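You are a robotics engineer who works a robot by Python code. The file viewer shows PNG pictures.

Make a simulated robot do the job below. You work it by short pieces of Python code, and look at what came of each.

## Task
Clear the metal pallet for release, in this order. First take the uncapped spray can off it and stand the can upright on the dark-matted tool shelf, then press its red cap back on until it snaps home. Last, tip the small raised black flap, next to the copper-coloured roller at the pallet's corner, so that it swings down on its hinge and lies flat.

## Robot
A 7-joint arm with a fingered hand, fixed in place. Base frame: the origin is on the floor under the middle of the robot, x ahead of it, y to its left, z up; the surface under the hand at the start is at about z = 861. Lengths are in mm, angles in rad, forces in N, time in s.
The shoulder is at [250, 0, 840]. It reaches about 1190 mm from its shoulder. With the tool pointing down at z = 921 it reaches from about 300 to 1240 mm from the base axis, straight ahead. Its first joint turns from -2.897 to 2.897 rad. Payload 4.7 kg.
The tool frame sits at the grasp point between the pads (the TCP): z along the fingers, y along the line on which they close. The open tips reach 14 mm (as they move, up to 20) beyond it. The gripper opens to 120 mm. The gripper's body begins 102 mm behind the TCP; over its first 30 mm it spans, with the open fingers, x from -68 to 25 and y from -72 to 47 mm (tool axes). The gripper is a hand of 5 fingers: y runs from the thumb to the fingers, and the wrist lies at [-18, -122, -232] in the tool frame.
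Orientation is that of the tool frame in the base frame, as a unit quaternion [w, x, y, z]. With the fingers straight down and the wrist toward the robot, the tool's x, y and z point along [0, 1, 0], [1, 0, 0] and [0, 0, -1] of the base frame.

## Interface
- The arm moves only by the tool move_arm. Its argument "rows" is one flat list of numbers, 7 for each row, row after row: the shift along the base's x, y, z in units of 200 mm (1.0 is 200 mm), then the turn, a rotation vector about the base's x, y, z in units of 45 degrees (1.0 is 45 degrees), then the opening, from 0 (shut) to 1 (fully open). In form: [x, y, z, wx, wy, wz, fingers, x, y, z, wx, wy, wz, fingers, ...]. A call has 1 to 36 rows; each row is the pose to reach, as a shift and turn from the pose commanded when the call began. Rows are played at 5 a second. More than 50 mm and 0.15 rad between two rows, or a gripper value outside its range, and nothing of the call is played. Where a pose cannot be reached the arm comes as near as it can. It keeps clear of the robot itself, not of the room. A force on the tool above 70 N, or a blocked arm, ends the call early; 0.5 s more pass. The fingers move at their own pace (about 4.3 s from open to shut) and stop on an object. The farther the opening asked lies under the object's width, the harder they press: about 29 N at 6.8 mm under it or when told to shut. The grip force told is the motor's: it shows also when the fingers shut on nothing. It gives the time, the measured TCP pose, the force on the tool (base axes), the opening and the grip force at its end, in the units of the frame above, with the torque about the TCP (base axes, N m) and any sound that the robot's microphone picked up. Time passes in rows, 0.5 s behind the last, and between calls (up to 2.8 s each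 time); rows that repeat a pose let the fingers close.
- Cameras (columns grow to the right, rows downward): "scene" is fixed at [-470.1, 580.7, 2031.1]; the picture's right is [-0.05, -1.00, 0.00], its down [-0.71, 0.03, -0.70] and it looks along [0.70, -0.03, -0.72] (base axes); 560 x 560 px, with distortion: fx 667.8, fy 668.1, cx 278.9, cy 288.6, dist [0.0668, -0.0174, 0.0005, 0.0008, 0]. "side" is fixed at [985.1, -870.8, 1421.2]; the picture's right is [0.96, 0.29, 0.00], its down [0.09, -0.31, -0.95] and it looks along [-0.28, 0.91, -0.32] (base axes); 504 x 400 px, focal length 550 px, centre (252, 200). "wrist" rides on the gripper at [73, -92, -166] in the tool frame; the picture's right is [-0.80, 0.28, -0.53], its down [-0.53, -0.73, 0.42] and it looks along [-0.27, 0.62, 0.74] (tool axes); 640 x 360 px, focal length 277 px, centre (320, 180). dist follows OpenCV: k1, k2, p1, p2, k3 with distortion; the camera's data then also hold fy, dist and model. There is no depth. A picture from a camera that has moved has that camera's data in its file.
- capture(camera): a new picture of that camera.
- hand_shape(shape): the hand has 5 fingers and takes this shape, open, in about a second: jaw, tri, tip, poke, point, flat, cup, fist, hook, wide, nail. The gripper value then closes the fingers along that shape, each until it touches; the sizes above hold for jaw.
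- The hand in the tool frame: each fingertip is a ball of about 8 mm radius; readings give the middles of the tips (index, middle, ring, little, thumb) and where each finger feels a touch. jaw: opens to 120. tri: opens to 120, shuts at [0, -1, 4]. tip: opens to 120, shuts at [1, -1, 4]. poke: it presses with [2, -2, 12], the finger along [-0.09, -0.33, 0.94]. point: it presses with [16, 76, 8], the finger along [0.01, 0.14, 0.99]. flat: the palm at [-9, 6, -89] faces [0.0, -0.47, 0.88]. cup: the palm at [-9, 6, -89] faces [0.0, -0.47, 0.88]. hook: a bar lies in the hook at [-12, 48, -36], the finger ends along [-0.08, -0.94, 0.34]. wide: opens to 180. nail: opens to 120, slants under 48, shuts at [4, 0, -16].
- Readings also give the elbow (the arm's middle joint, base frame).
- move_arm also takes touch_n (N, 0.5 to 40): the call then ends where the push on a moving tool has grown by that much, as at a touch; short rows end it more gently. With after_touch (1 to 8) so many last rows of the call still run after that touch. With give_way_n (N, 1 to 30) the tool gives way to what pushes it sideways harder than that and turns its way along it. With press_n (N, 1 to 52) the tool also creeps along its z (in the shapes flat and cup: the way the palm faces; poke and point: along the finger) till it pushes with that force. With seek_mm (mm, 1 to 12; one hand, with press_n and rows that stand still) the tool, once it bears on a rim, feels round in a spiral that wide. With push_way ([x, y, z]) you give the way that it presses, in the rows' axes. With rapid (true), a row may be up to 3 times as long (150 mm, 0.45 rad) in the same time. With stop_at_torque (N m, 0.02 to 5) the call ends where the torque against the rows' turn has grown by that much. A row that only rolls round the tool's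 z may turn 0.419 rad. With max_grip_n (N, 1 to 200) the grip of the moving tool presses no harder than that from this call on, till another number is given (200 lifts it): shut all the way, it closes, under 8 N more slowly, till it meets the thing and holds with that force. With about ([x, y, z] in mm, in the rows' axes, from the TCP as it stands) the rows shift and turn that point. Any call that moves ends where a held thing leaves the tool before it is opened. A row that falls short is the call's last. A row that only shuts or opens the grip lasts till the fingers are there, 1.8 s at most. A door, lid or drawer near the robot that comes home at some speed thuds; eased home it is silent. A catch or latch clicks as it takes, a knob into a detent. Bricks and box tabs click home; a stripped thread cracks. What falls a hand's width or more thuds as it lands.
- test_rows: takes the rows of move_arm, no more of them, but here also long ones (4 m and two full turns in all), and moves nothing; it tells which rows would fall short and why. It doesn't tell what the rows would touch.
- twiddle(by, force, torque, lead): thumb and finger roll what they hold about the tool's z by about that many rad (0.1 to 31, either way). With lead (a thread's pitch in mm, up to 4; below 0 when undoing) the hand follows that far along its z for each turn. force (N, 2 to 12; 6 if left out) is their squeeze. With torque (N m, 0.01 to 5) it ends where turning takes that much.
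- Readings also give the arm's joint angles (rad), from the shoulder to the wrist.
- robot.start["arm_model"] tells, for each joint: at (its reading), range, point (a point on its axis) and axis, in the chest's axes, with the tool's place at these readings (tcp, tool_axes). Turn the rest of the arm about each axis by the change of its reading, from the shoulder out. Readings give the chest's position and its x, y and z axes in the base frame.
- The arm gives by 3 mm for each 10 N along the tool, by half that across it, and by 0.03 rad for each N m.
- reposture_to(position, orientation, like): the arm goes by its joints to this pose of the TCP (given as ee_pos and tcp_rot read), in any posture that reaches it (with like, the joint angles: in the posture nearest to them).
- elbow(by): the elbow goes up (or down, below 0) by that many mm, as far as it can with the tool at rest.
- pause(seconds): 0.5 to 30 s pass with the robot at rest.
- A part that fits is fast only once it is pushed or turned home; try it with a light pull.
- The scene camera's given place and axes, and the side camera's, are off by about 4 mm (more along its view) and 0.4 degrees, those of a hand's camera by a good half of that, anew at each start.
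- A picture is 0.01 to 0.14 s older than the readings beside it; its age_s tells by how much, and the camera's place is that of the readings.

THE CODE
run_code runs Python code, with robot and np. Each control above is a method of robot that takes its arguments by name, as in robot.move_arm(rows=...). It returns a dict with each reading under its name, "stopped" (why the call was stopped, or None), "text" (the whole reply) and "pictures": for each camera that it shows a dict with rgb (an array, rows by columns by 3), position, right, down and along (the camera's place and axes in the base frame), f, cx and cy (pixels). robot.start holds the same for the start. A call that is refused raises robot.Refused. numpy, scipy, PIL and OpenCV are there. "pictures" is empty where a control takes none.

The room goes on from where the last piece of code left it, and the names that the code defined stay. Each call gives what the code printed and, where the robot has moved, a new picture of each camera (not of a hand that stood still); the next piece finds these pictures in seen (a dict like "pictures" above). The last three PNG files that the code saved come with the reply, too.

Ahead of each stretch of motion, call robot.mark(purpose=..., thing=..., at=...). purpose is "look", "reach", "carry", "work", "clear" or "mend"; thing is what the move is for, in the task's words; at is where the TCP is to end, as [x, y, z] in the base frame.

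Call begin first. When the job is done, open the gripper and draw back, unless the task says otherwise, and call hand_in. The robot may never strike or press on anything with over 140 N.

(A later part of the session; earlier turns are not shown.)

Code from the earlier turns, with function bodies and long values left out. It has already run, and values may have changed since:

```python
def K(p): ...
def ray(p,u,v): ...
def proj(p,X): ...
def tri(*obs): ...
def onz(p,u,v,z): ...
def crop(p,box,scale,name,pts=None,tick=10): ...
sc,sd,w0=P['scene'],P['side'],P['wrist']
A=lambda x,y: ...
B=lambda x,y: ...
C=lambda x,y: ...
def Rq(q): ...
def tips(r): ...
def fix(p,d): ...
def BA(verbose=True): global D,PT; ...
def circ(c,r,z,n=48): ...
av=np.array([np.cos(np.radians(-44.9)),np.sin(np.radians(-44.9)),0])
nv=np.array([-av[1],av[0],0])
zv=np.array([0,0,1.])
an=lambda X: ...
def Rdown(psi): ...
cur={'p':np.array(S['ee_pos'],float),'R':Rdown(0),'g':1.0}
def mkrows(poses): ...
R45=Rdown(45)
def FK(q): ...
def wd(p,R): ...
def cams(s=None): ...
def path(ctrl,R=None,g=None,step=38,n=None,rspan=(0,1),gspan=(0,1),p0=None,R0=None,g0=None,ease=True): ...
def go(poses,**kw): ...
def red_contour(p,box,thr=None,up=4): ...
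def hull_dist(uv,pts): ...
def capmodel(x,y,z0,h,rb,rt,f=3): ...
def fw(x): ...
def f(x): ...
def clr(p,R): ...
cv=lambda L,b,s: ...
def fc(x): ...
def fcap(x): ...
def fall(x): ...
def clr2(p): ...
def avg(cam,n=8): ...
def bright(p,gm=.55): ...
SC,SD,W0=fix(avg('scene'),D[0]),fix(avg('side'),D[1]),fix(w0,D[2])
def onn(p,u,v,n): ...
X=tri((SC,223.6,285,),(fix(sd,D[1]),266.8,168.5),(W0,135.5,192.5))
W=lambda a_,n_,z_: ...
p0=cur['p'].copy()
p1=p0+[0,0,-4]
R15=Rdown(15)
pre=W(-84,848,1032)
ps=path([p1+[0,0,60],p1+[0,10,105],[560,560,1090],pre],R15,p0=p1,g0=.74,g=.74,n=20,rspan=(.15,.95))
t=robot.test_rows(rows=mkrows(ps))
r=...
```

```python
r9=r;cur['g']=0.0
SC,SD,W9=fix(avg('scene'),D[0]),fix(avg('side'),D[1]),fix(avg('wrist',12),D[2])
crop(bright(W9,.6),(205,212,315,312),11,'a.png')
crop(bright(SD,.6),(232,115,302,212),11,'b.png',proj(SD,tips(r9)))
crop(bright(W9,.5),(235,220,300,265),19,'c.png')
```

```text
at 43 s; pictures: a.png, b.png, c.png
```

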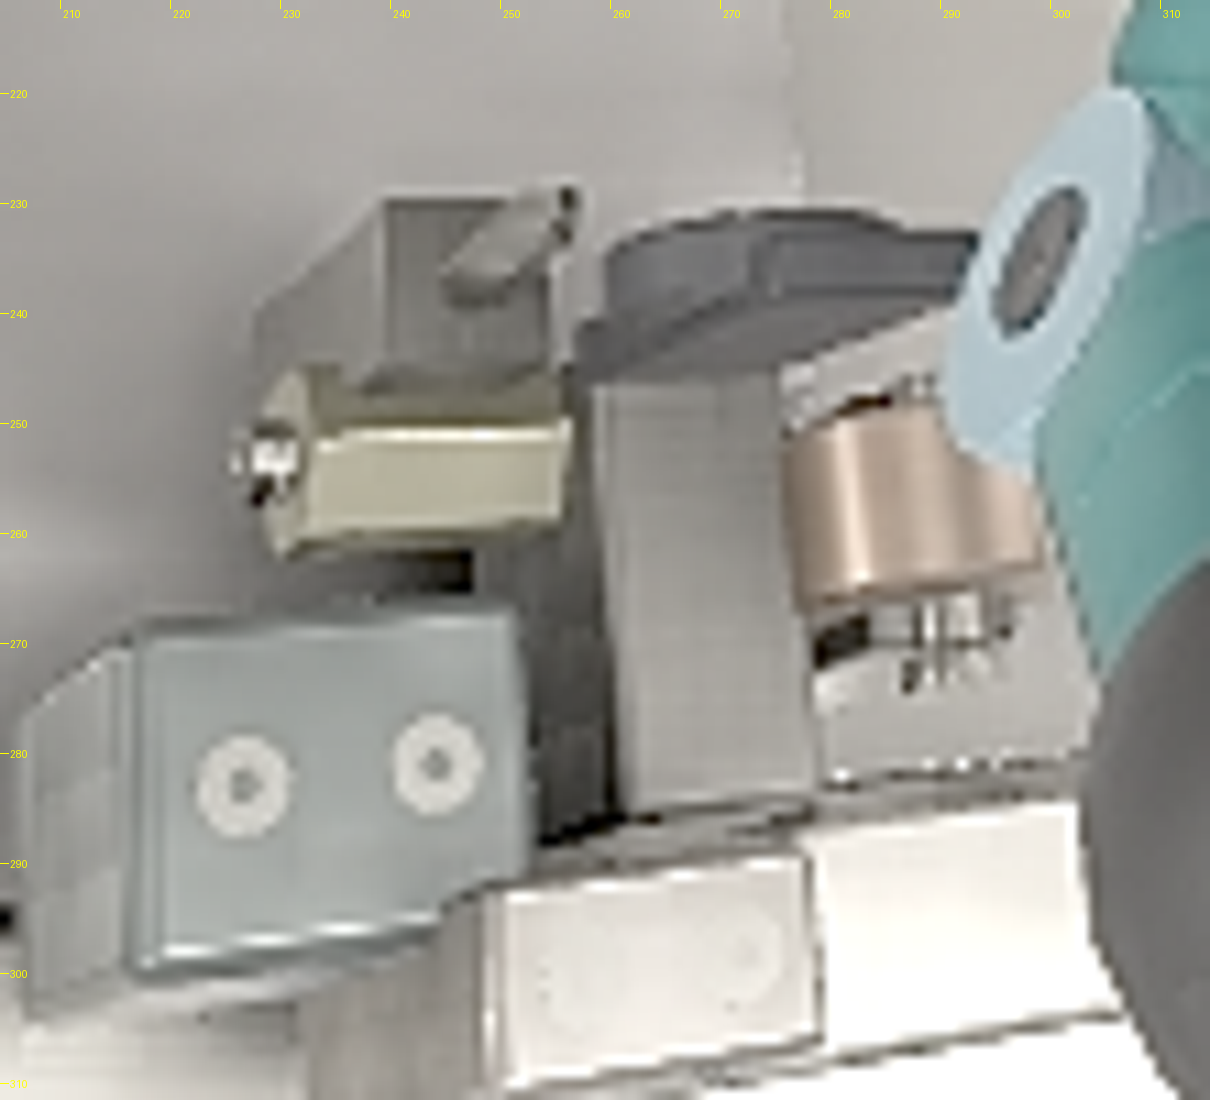

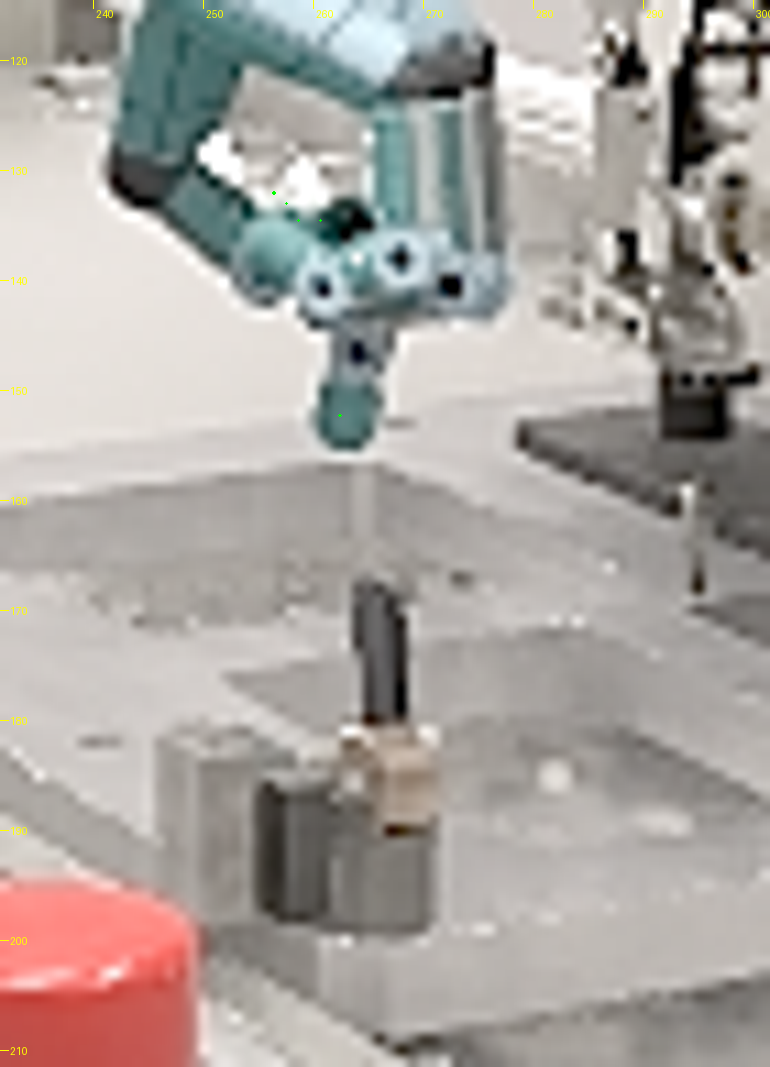

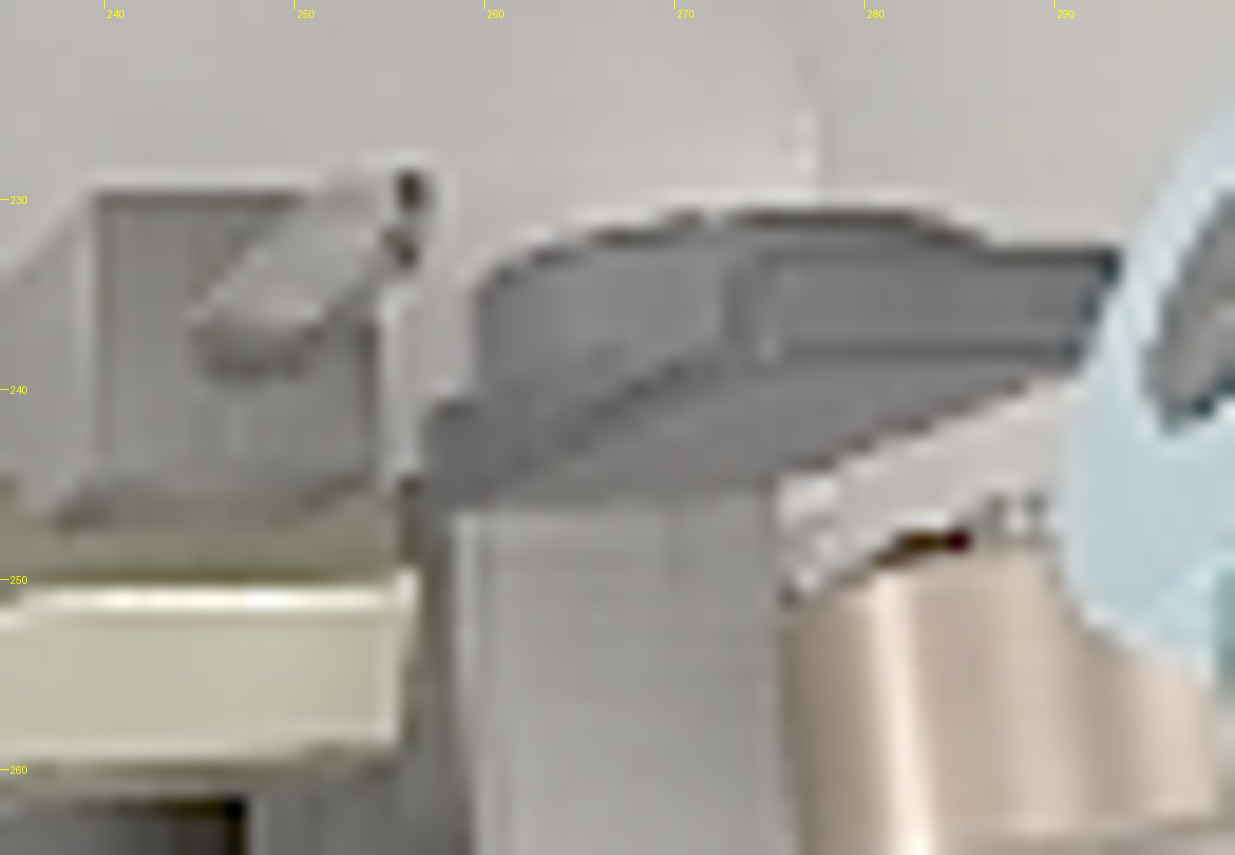

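```python
print('scr',proj(W9,[PT['scr1'],PT['scr2'],PT['ring'],PT['ring2']]))
def t_(n,*o):
    X,e=tri(*o);print(n,an(X),e)
t_('green s1',(W9,226.7,283),(W0,100.6,229.2))
t_('green s2',(W9,244.2,281),(W0,114,226.5))
t_('block near L',(W9,261.5,285),(W0,127.3,227.3),(SC,230.3,311.3))
t_('block near R',(W9,278.3,283.5),(W0,141.3,225.5),(SC,236.3,306.7))
t_('block far L',(W9,258.5,246.3),(W0,123.5,204.5),(SC,219.5,303))
t_('block far R',(W9,275.5,245),(W0,137,202),(SC,224.5,298.5))
t_('plate top L near',(W9,275,238.3),(W0,120.3,197.3))
t_('plate top L far',(W9,275,233),(W0,120.3,193))
t_('plate top R far',(W9,293.5,232.7),(W0,135.8,191.7),(SC,223.3,284.5),(SD,267.8,168.5))
t_('pin top',(W9,254.5,231),(W0,111.2,195.8),(SC,212,296))
t_('pinblock corner',(W9,239.3,229.7),(W0,105.7,197.5),(SC,208.4,303.8))
t_('grey top',(W9,249,292.8),(W0,115.2,232.7),(SC,227.5,314.7))
for z in (925,930): print([an(onz(W9,*uv,z)) for uv in [(258.5,246.3),(257,241),(275.5,245),(261.5,285)]])
print([an(onz(W9,*uv,978)) for uv in [(275,238.3),(275,233),(293.5,232.7)]])
crop(bright(SD,.6),(250,160,285,205),26,'b.png')
```

```text
scr [[262.88 135.08]
 [264.51 151.56]
 [194.09 259.41]
 [ 46.04 267.64]]
green s1 [-119.4   834.34  934.41] [0.53 0.53]
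green s2 [-103.39  834.47  933.86] [0.5 0.5]
block near L [-88.11 829.46 934.08] [0.99 0.72 1.62]
block near R [-70.46 828.35 934.95] [0.19 1.51 1.64]
block far L [-86.45 867.24 931.7 ] [1.24 1.04 0.75]
block far R [-68.75 867.85 932.55] [1.52 1.06 1.87]
plate top L near [-91.04 861.04 980.88] [0.16 0.16]
plate top L far [-90.29 866.5  981.27] [1.09 1.09]
plate top R far [-70.77 867.53 977.77] [1.04 0.22 1.03 0.42]
pin top [-100.44  874.23  959.71] [0.6  0.46 0.62]
pinblock corner [-105.91  883.44  932.65] [0.59 0.53 0.33]
grey top [-103.31  823.16  940.27] [1.15 0.11 1.06]
[array([-83.83, 867.51, 925.  ]), array([-85.03, 873.07, 925.  ]), array([-64.66, 868.18, 925.  ]), array([-83.71, 829.58, 925.  ])]
[array([-85.86, 866.36, 930.  ]), array([-87.04, 871.81, 930.  ]), array([-67.04, 867.01, 930.  ]), array([-85.74, 829.12, 930.  ])]
[array([-89.74, 861.63, 978.  ]), array([-89.24, 866.35, 978.  ]), array([-70.81, 866.41, 978.  ])]
at 43 s; pictures: b.png
```

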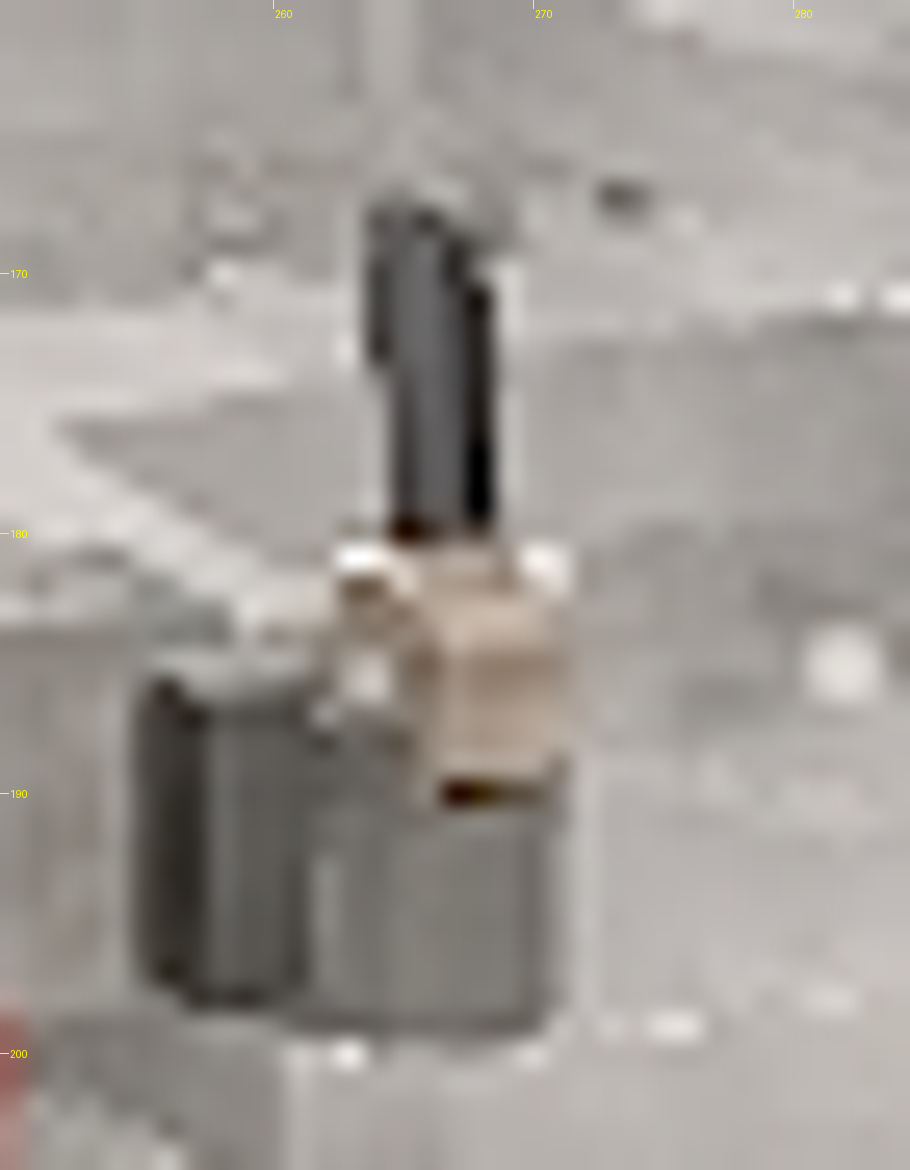

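```python
TIP=np.array([2.1,6.5,5.7])
tw=lambda a_,n_,z_:W(a_,n_,z_)-R15@TIP
st=tw(-80,843,968)
robot.mark(purpose='reach',thing='small raised black flap',at=[float(x) for x in st])
r=go(path([tw(-80,840,1000),st],n=5))
if not r['stopped'] and np.linalg.norm(r['contact_force'])<3:
    arc=[(848,968),(853,968),(858,968),(863,968),(868,968),(873,967.5),(878,966.5),(883,965),(887,963)]
    ps=[(tw(-80,n_,z_),R15,0.) for n_,z_ in arc]
    robot.mark(purpose='work',thing='small raised black flap',at=[float(x) for x in ps[-1][0]])
    r=go(ps,touch_n=4)
    print(an(tips(r)[0]))
```

```text
t: 44.8
ee_pos: [532.7, 649.9, 974.0]
tcp_rot: [0.001, 0.61, 0.793, -0.001]
contact_force: [0.5, 0.2, 0.4]
wrist_torque: [0.01, 0.0, 0.0]
opening: 0.1
grasp_force: 0.1
shape: poke
fingertips: [[3.4, 0.8, 4.1], [-10.9, -4.5, -56.3], [-29.6, -7.7, -65.1], [-44.5, -10.4, -72.8], [7.6, -2.9, -48.9]]
joint angles: [-1.297, 0.201, 0.262, 1.372, -0.644, 1.044, 1.293]
elbow: [302.3, 189.5, 1279.1]
joints allow a turn about the tool's z of: [1.396, -3.142]
chest position: [249.3, -0.1, 840.1]
chest axes: [[1.0, 0.0, -0.0001], [0.0, 1.0, -0.0002], [0.0001, 0.0002, 1.0]]
t: 46.3
ee_pos: [541.6, 659.8, 974.5]
tcp_rot: [0.002, 0.609, 0.793, 0.0]
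contact_force: [-1.9, -0.8, 1.6]
wrist_torque: [0.03, -0.02, 0.0]
opening: 0.1
grasp_force: 0.0
shape: poke
fingertips: [[3.0, -1.2, 2.8], [-10.9, -4.5, -56.3], [-29.6, -7.7, -65.1], [-44.5, -10.4, -72.8], [7.2, -4.8, -48.3]]
touch: [[7.5, 9.9, -3.9], -, -, -, -]
joint angles: [-1.286, 0.232, 0.253, 1.337, -0.639, 1.047, 1.276]
elbow: [308.6, 198.4, 1272.1]
joints allow a turn about the tool's z of: [1.222, -2.967]
chest position: [249.2, -0.2, 840.1]
chest axes: [[1.0, 0.0001, 0.0], [-0.0001, 1.0, -0.0001], [0.0, 0.0001, 1.0]]
stopped in row 5: the force on the tool changed by as much as was asked; the commanded pose now lies on the row's line, as far along as the tool got
[-85.28 850.13 971.69]
at 46 s; pictures: scene, wrist, side
```

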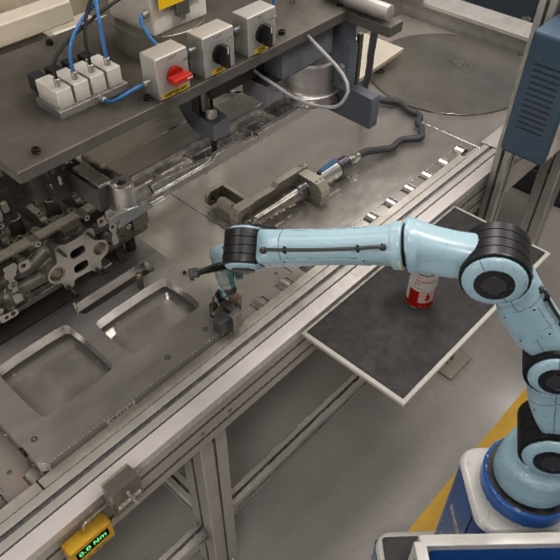

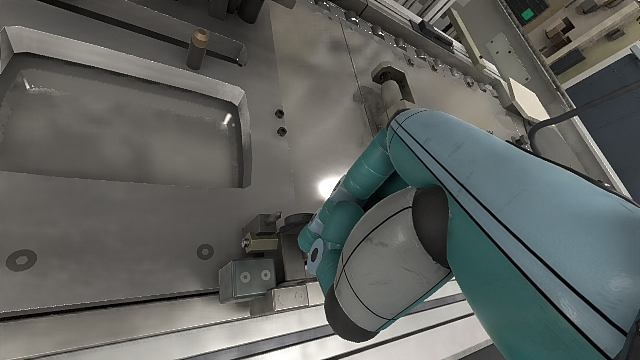

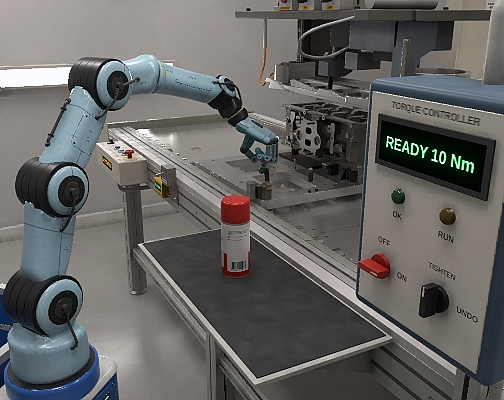

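```python
r10=r
print(an(np.array(r['ee_pos'])+Rq(r['tcp_rot'])@np.array([7.5,9.9,-3.9])))
SC2,SD2,W10=fix(avg('scene'),D[0]),fix(avg('side'),D[1]),fix(avg('wrist',12),D[2])
M=[W(-89.7,861.6,978),W(-89.2,866.4,978),W(-70.8,866.4,978),W(-85.9,866.4,930),W(-87,871.8,930),W(-100.4,874.2,959.7),W(-105.9,883.4,932.6),W(-119.4,834.3,934.4),W(-103.4,834.5,933.9),W(-88.1,829.5,934)]
crop(bright(W10,.55),(225,195,335,295),11,'a.png',proj(W10,M))
crop(bright(SD2,.6),(232,135,302,212),13,'b.png',proj(SD2,M))
crop(bright(SC2,.6),(195,265,255,340),14,'c.png',proj(SC2,M))
```

```text
[-83.63 861.99 978.4 ]
at 46 s; pictures: a.png, b.png, c.png
```

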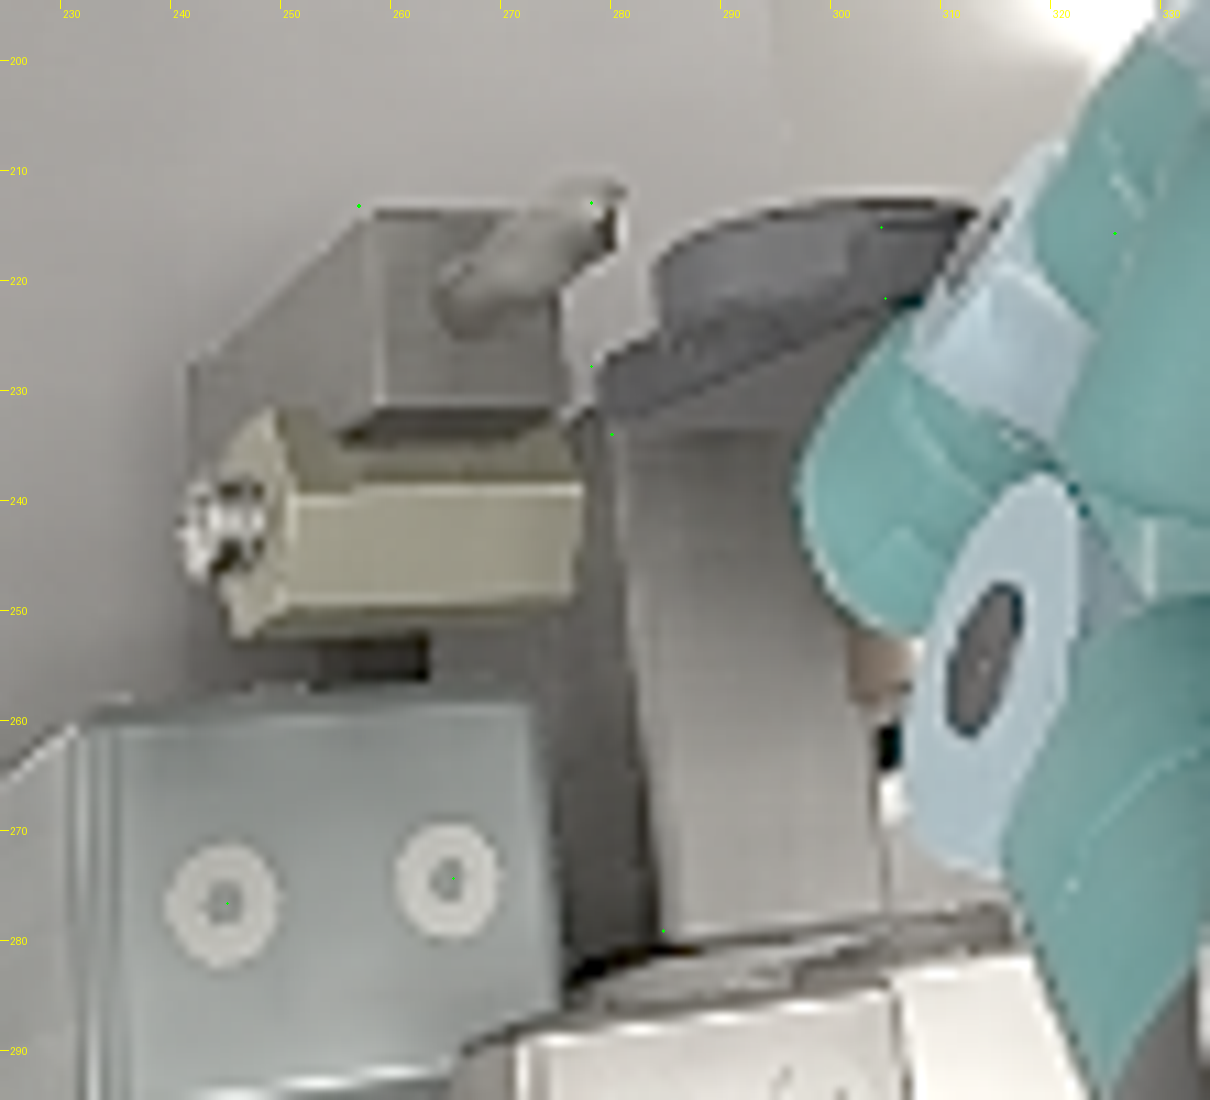

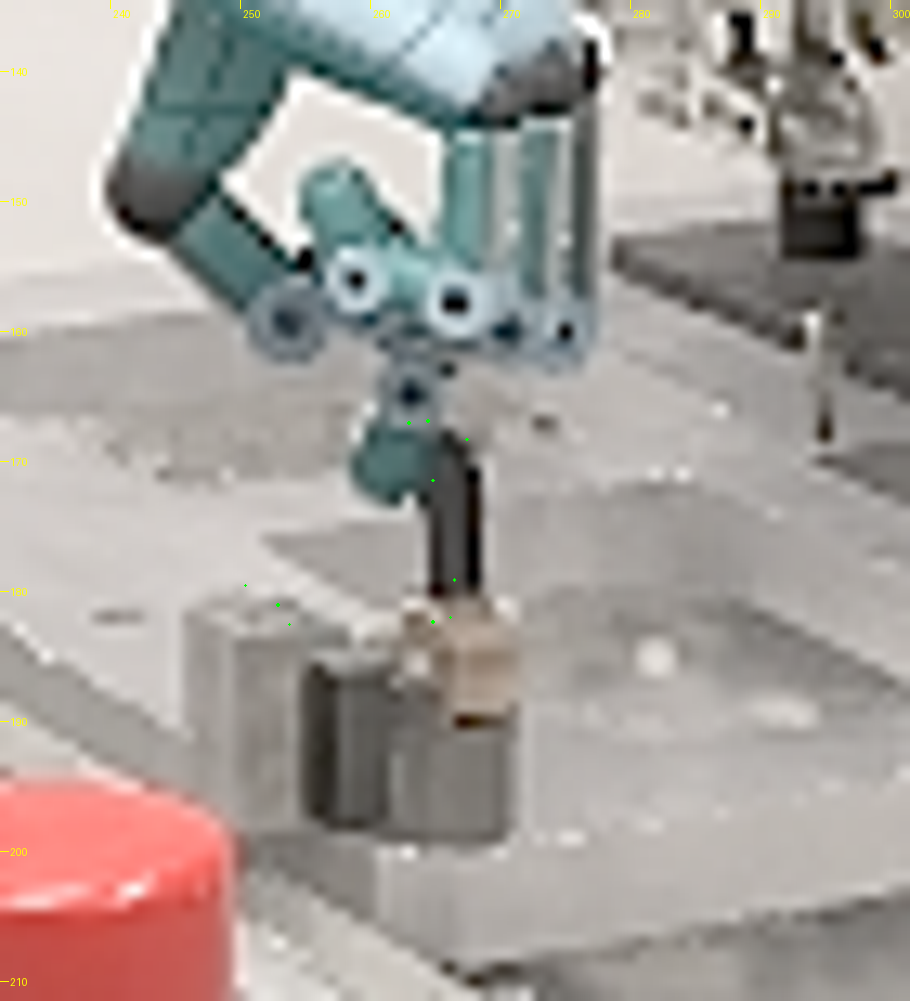

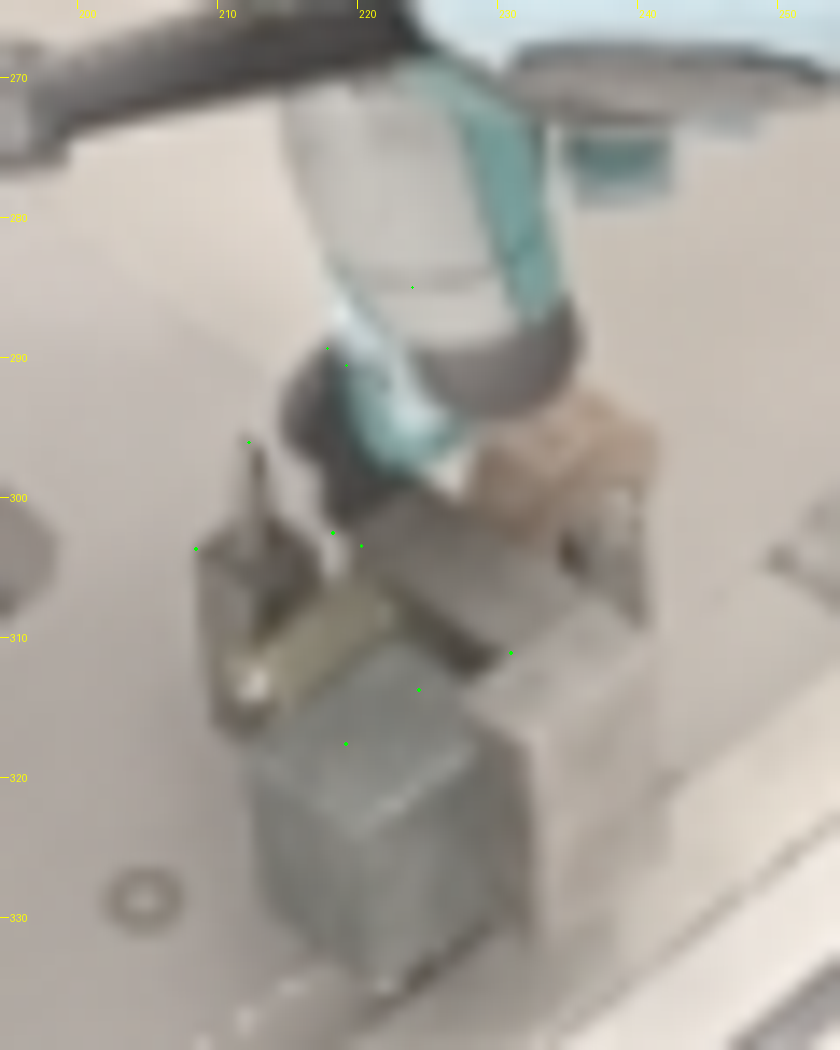

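```python
TIP=np.array([3.3,0.5,4.0])
def onarc(th,L=35,off=14.5):
    t=np.radians(th);return 867-L*np.sin(t)+off*np.cos(t),933+L*np.cos(t)+off*np.sin(t)
hop=[(-84,848,976),(-83,848,988),(-81,855,998),(-80,868,1001),(-79,881,997),(-79,886,986),(-79,886,975),(-79,885,970)]
ps=[(tw(*h),R15,0.) for h in hop]
robot.mark(purpose='reach',thing='small raised black flap',at=[float(x) for x in ps[-1][0]])
r=go(ps);print(an(tips(r)[0]))
if not r['stopped'] and np.linalg.norm(r['contact_force'])<2.5:
    arc=[(881,969.5)]+[onarc(th) for th in (8,15,22,29,36,43,50,57)]
    ps=[(tw(-79,n_,z_),R15,0.) for n_,z_ in arc]
    robot.mark(purpose='work',thing='small raised black flap',at=[float(x) for x in ps[-1][0]])
    r=go(ps,touch_n=4)
    print(an(tips(r)[0]))
```

```text
t: 48.4
ee_pos: [571.3, 679.4, 973.9]
tcp_rot: [0.002, 0.609, 0.793, -0.001]
contact_force: [0.1, 0.4, 0.1]
wrist_torque: [0.01, 0.01, -0.01]
opening: 0.1
grasp_force: 0.0
shape: poke
fingertips: [[3.1, 1.1, 4.2], [-10.9, -4.5, -56.3], [-29.6, -7.7, -65.1], [-44.5, -10.4, -72.8], [7.2, -4.8, -48.3]]
joint angles: [-1.255, 0.3, 0.236, 1.258, -0.623, 1.051, 1.229]
elbow: [323.5, 223.0, 1261.6]
joints allow a turn about the tool's z of: [1.222, -2.793]
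chest position: [249.3, -0.1, 840.1]
chest axes: [[1.0, 0.0, -0.0001], [0.0, 1.0, -0.0002], [0.0001, 0.0002, 1.0]]
[-77.01 887.01 969.69]
t: 50.9
ee_pos: [542.7, 652.6, 966.8]
tcp_rot: [0.001, 0.609, 0.793, -0.001]
contact_force: [-0.7, 0.4, 1.3]
wrist_torque: [-0.01, -0.01, 0.01]
opening: 0.1
grasp_force: 0.1
shape: poke
fingertips: [[2.0, 1.4, 3.6], [-10.9, -4.5, -56.3], [-29.6, -7.7, -65.1], [-44.5, -10.4, -72.8], [7.2, -4.8, -48.3]]
touch: [[2.9, -1.1, 10.9], -, -, -, -]
joint angles: [-1.283, 0.209, 0.271, 1.361, -0.644, 1.03, 1.286]
elbow: [308.9, 193.6, 1272.8]
joints allow a turn about the tool's z of: [1.396, -2.967]
chest position: [249.3, -0.1, 840.1]
chest axes: [[1.0, 0.0, -0.0001], [0.0, 1.0, -0.0002], [0.0001, 0.0002, 1.0]]
[-77.25 847.55 963.19]
at 51 s; pictures: scene, wrist, side
```

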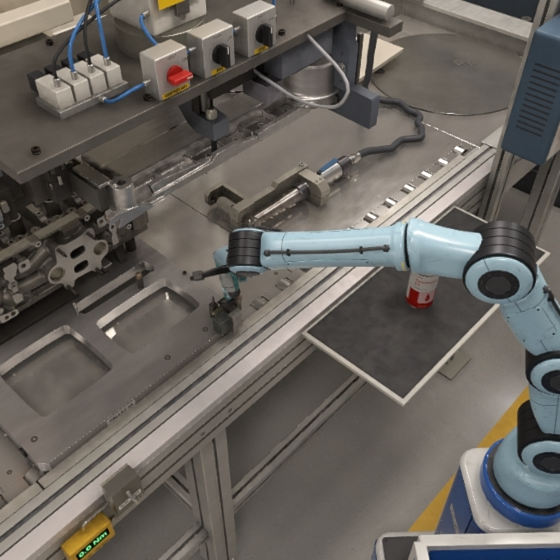

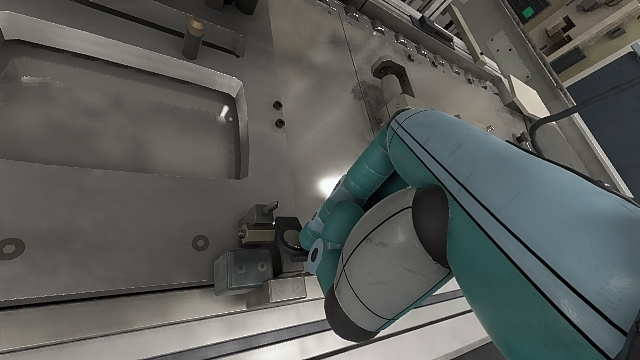

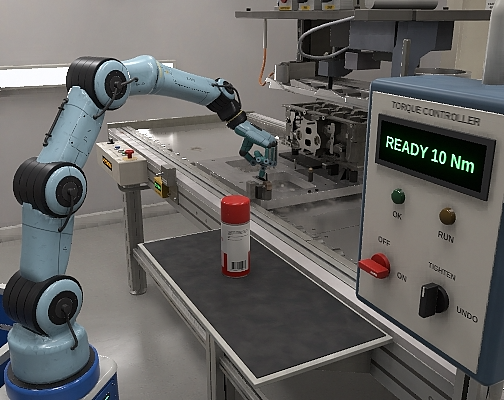

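```python
r11=r
print(an(np.array(r['ee_pos'])+Rq(r['tcp_rot'])@np.array([2.9,-1.1,10.9])))
SC2,SD2,W11=fix(avg('scene'),D[0]),fix(avg('side'),D[1]),fix(avg('wrist',12),D[2])
def flapM(th,hn=869,hz=933):
    t=np.radians(th);return [W(a_,hn-L*np.sin(t)+o*np.cos(t),hz+L*np.cos(t)+o*np.sin(t)) for a_ in(-89,-70.5) for L in np.linspace(0,46,8) for o in (2.5,)]
M=flapM(57)
crop(bright(W11,.55),(215,195,325,305),10,'a.png',proj(W11,M))
crop(bright(SD2,.6),(232,145,292,205),16,'b.png',proj(SD2,M))
crop(bright(SC2,.6),(195,275,255,340),14,'c.png',proj(SC2,M))
```

```text
[-79.27 845.83 955.89]
at 51 s; pictures: a.png, b.png, c.png
```

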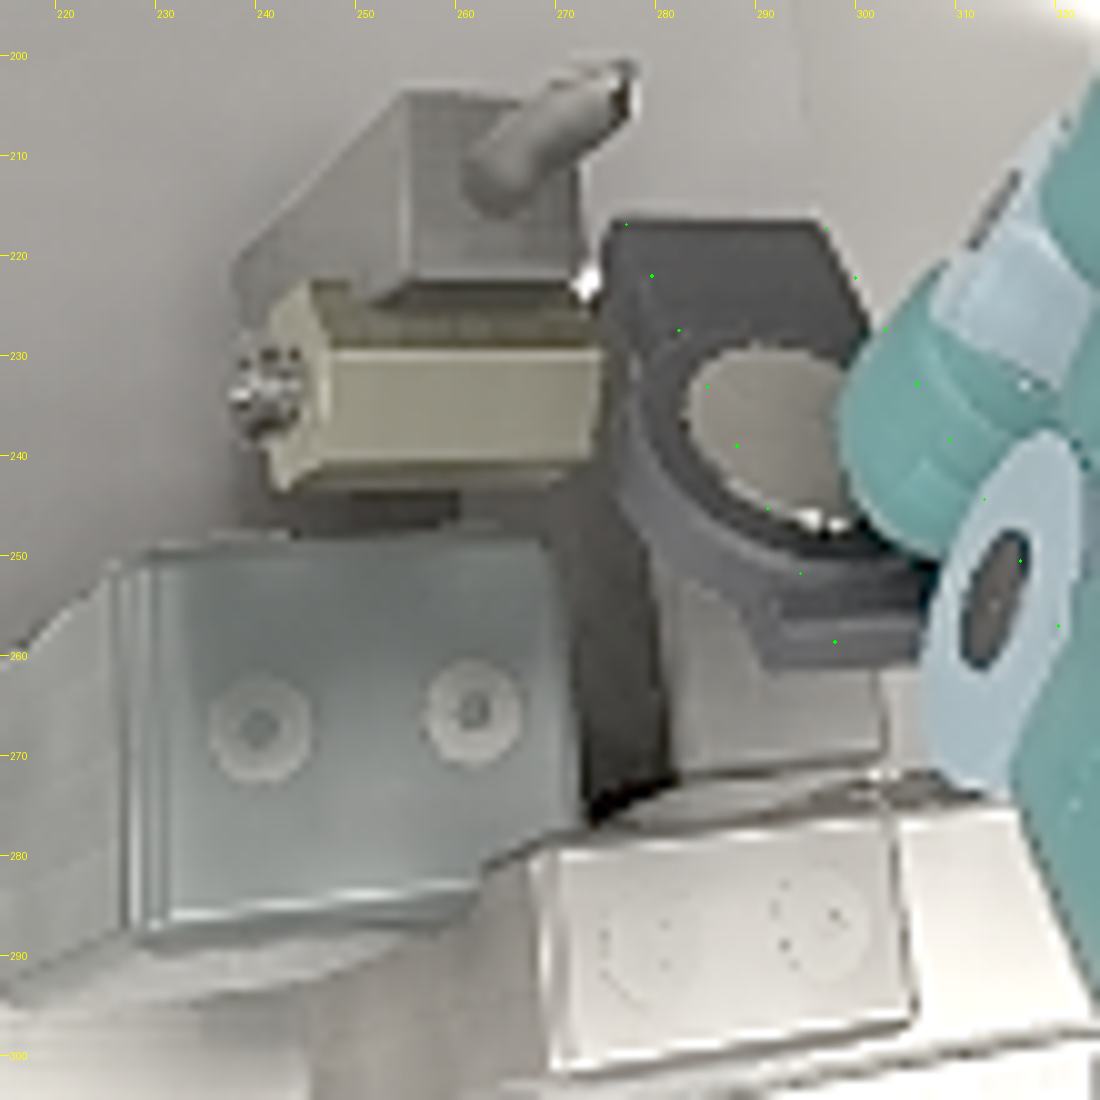

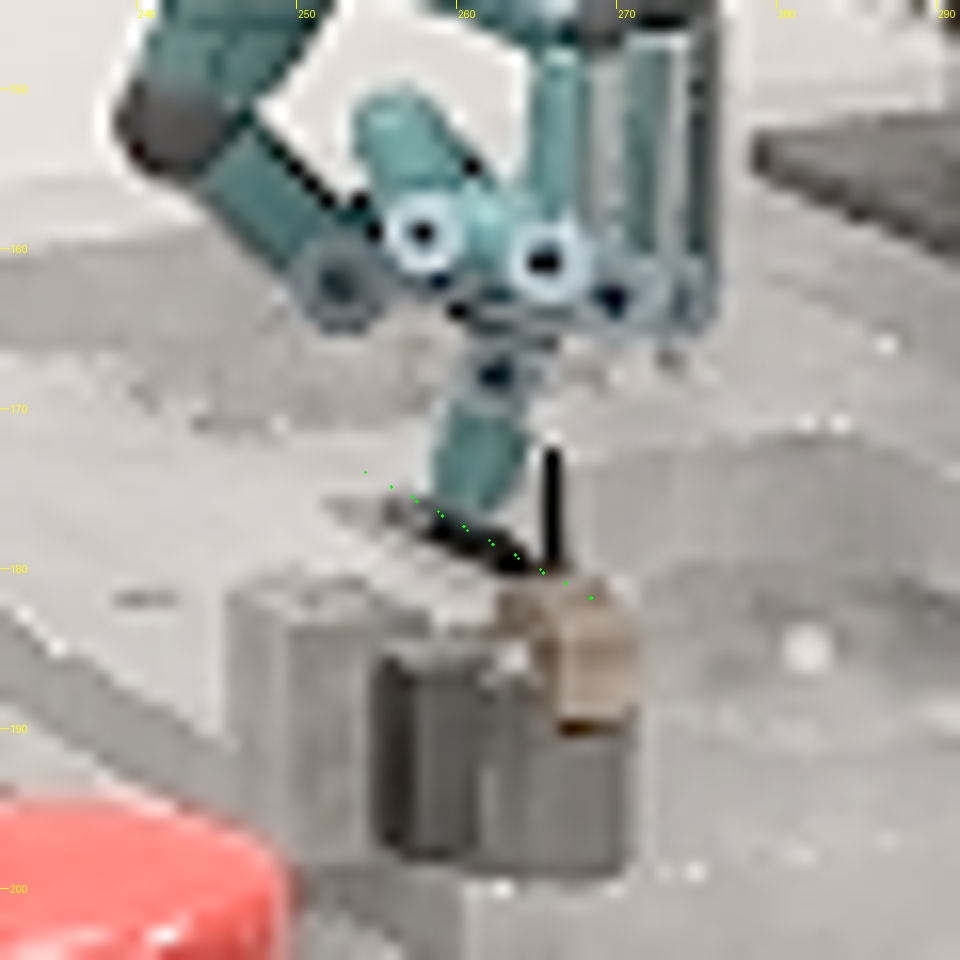

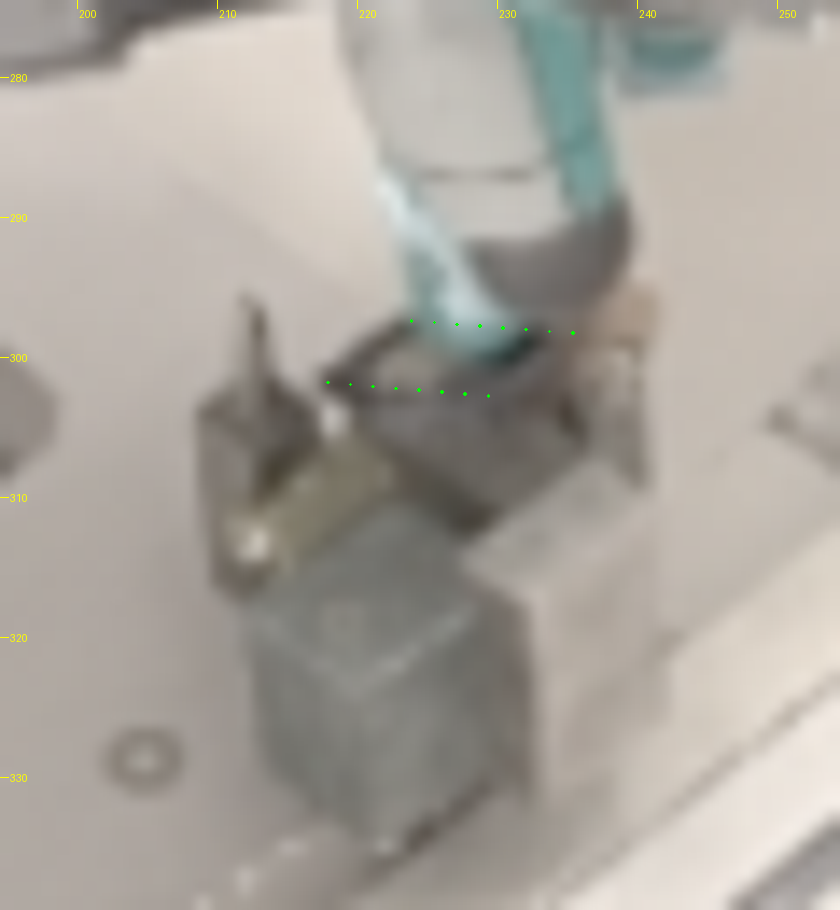

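```python
arc=[(844,960),(842.5,956),(841.5,952),(841,949),(840.5,946),(840.5,943.5),(840.5,941),(840.5,938.5),(840.5,936),(840.5,934)]
ps=[(tw(-80,n_,z_),R15,0.) for n_,z_ in arc]
robot.mark(purpose='work',thing='small raised black flap',at=[float(x) for x in tw(-80,840.5,945)])
r=go(ps,touch_n=6)
print(an(tips(r)[0]))
```

```text
t: 52.9
ee_pos: [538.5, 648.7, 953.8]
tcp_rot: [0.001, 0.609, 0.793, 0.002]
contact_force: [0.0, -0.6, 1.2]
wrist_torque: [-0.01, 0.03, -0.01]
opening: 0.1
grasp_force: 0.0
shape: poke
fingertips: [[3.0, -1.1, 3.2], [-10.9, -4.5, -56.3], [-29.6, -7.7, -65.1], [-44.5, -10.4, -72.8], [7.2, -4.8, -48.3]]
touch: [[5.6, 3.9, 12.9], -, -, -, -]
joint angles: [-1.288, 0.195, 0.291, 1.389, -0.661, 1.0, 1.319]
elbow: [303.0, 191.0, 1275.2]
joints allow a turn about the tool's z of: [1.396, -3.142]
chest position: [249.2, -0.2, 840.1]
chest axes: [[1.0, 0.0, -0.0001], [0.0, 1.0, -0.0001], [0.0001, 0.0001, 1.0]]
heard: thud
stopped in row 7: the force on the tool changed by as much as was asked; the commanded pose now lies on the row's line, as far along as the tool got
[-79.6  840.18 950.6 ]
at 53 s; pictures: scene, wrist, side
```

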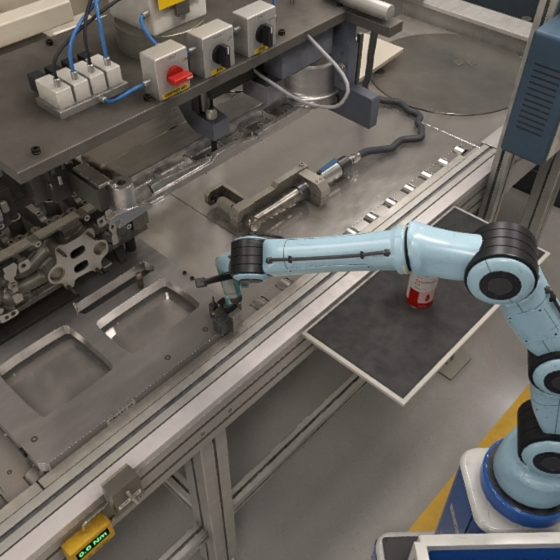

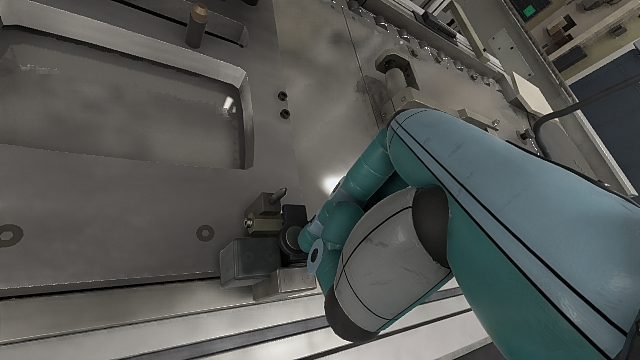

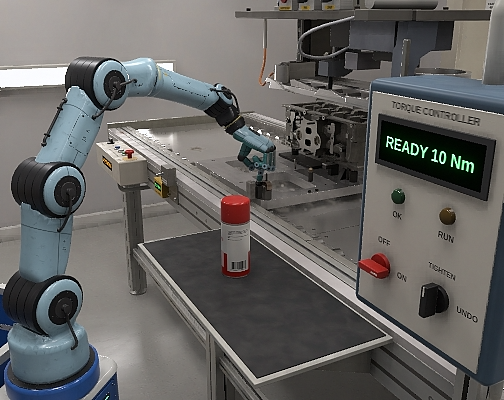

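```python
r12=r
print(an(np.array(r['ee_pos'])+Rq(r['tcp_rot'])@np.array([5.6,3.9,12.9])))
SC2,SD2,W12=fix(avg('scene'),D[0]),fix(avg('side'),D[1]),fix(avg('wrist',12),D[2])
M=flapM(90)
crop(bright(W12,.55),(215,185,335,305),9,'a.png',proj(W12,M))
crop(bright(SD2,.6),(232,150,292,205),16,'b.png',proj(SD2,M))
crop(bright(SC2,.6),(195,275,255,340),14,'c.png',proj(SC2,M))
```

```text
[-79.32 845.85 940.92]
at 53 s; pictures: a.png, b.png, c.png
```

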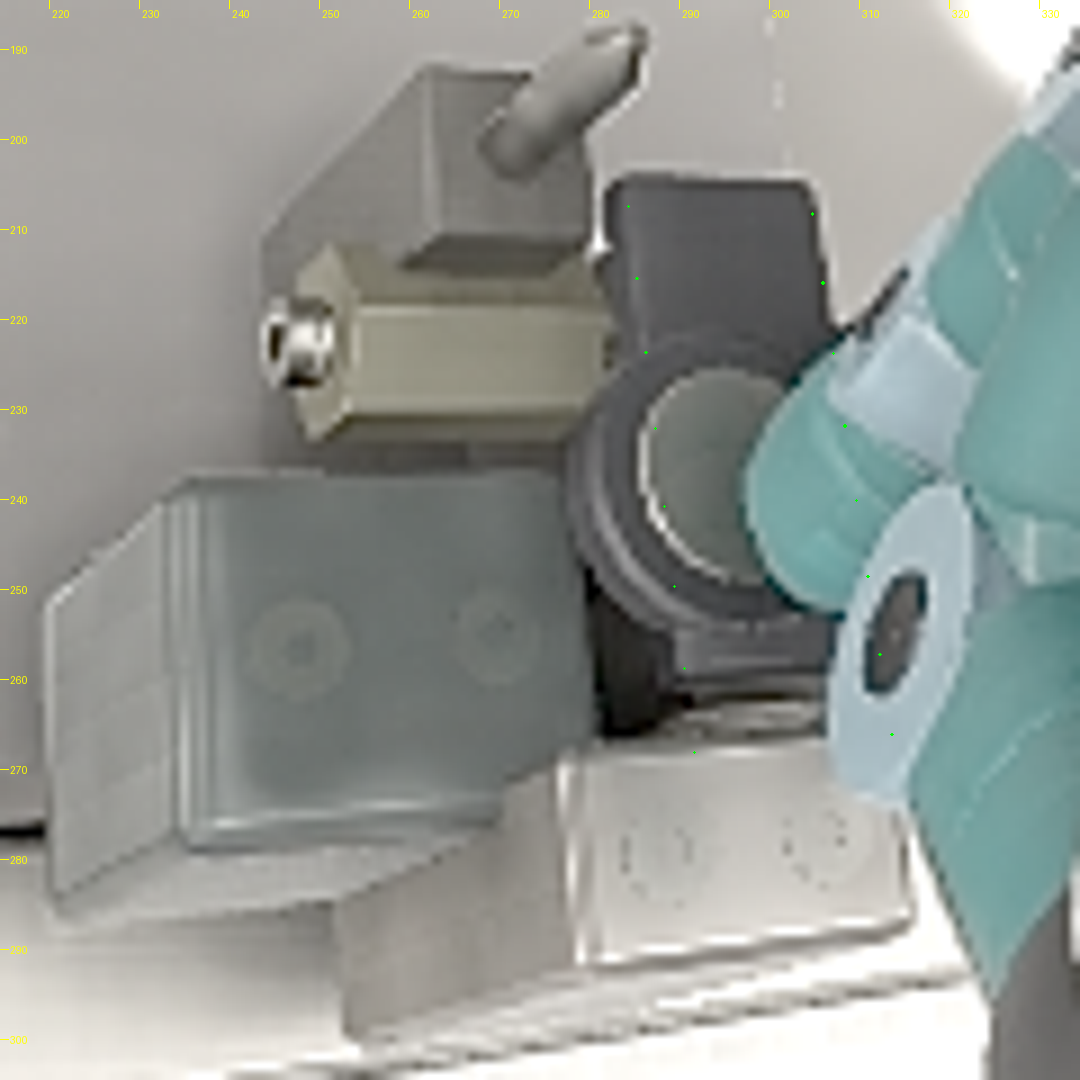

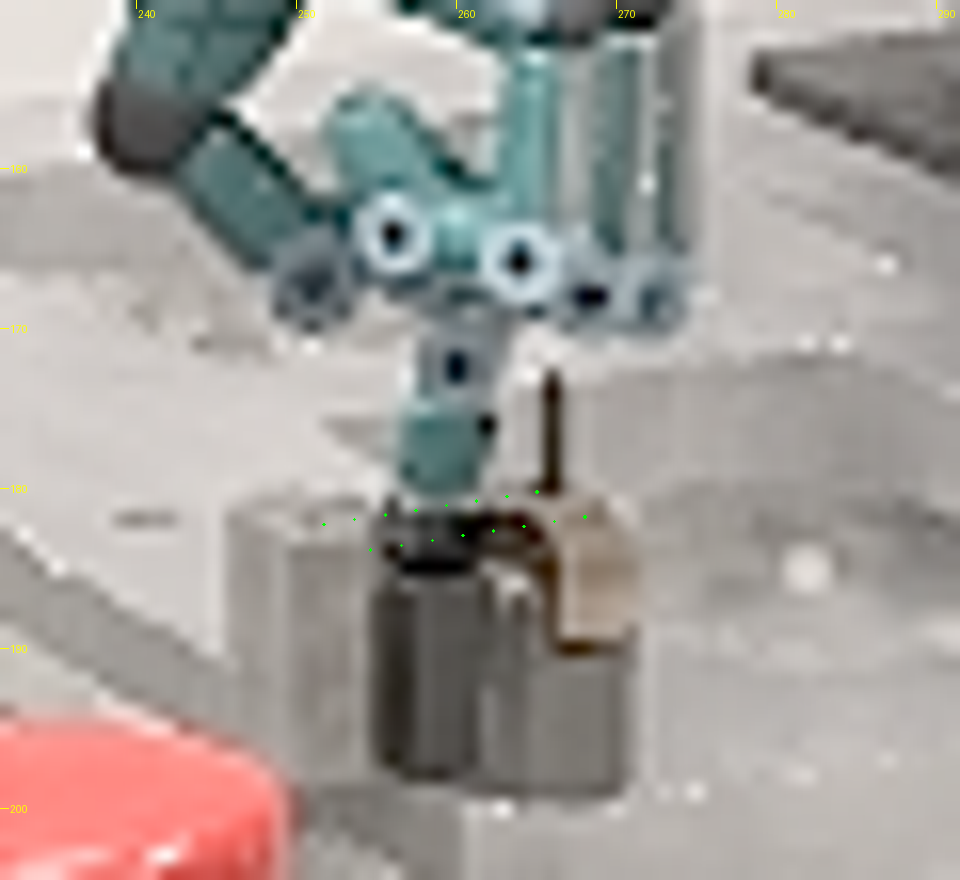

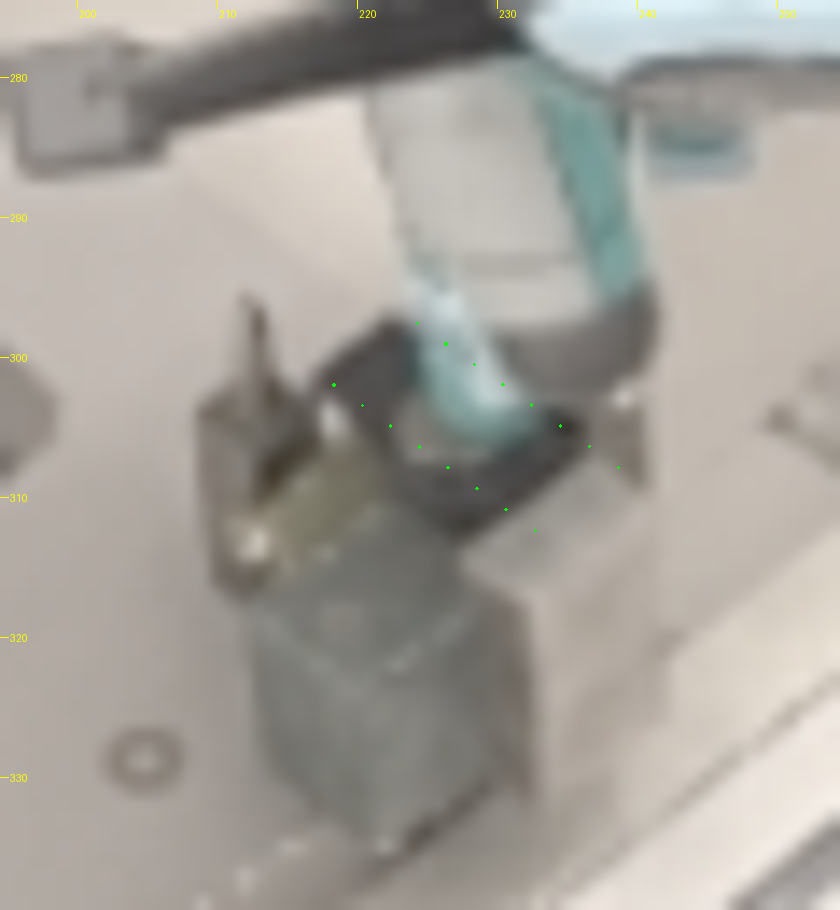

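```python
p0=cur['p'].copy();end=np.array([490,540,1160.])
robot.mark(purpose='clear',thing='small black flap',at=[float(x) for x in end])
r=go(path([p0+[0,0,110],end],g=1.0,gspan=(.3,1),n=10))
if r['opening']<100:
    r=robot.hand_shape(shape='jaw');print(r['text'])
```

```text
t: 55.3
ee_pos: [490.4, 540.3, 1158.0]
tcp_rot: [0.001, 0.61, 0.793, 0.002]
contact_force: [0.6, -0.4, -0.4]
wrist_torque: [-0.01, -0.01, 0.01]
opening: 0.1
grasp_force: 0.1
shape: poke
fingertips: [[3.0, -1.1, 3.2], [-10.9, -4.5, -56.3], [-29.6, -7.7, -65.1], [-44.5, -10.4, -72.8], [7.2, -4.8, -48.3]]
joint angles: [-1.319, 0.002, 0.145, 1.358, -0.574, 1.325, 1.114]
elbow: [271.1, 73.5, 1320.9]
joints allow a turn about the tool's z of: [0.873, -2.618]
chest position: [249.3, -0.2, 840.1]
chest axes: [[1.0, 0.0, -0.0001], [0.0, 1.0, -0.0001], [0.0001, 0.0001, 1.0]]
t: 56.2
ee_pos: [490.5, 540.3, 1158.0]
tcp_rot: [0.001, 0.609, 0.793, 0.002]
contact_force: [-0.2, -0.2, -0.2]
wrist_torque: [0.03, 0.01, 0.04]
opening: 111.5
grasp_force: 0.2
shape: jaw
fingertips: [[5.8, 66.4, 4.1], [-13.3, 63.6, 4.4], [-32.6, 57.3, 1.9], [-50.9, 56.1, -16.7], [1.4, -66.1, 2.0]]
joint angles: [-1.319, 0.002, 0.145, 1.356, -0.574, 1.326, 1.112]
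elbow: [267.4, 75.3, 1317.0]
chest position: [249.3, -0.2, 840.1]
chest axes: [[1.0, 0.0, -0.0001], [0.0, 1.0, -0.0001], [0.0001, 0.0001, 1.0]]
at 56 s; pictures: scene, wrist, side
```

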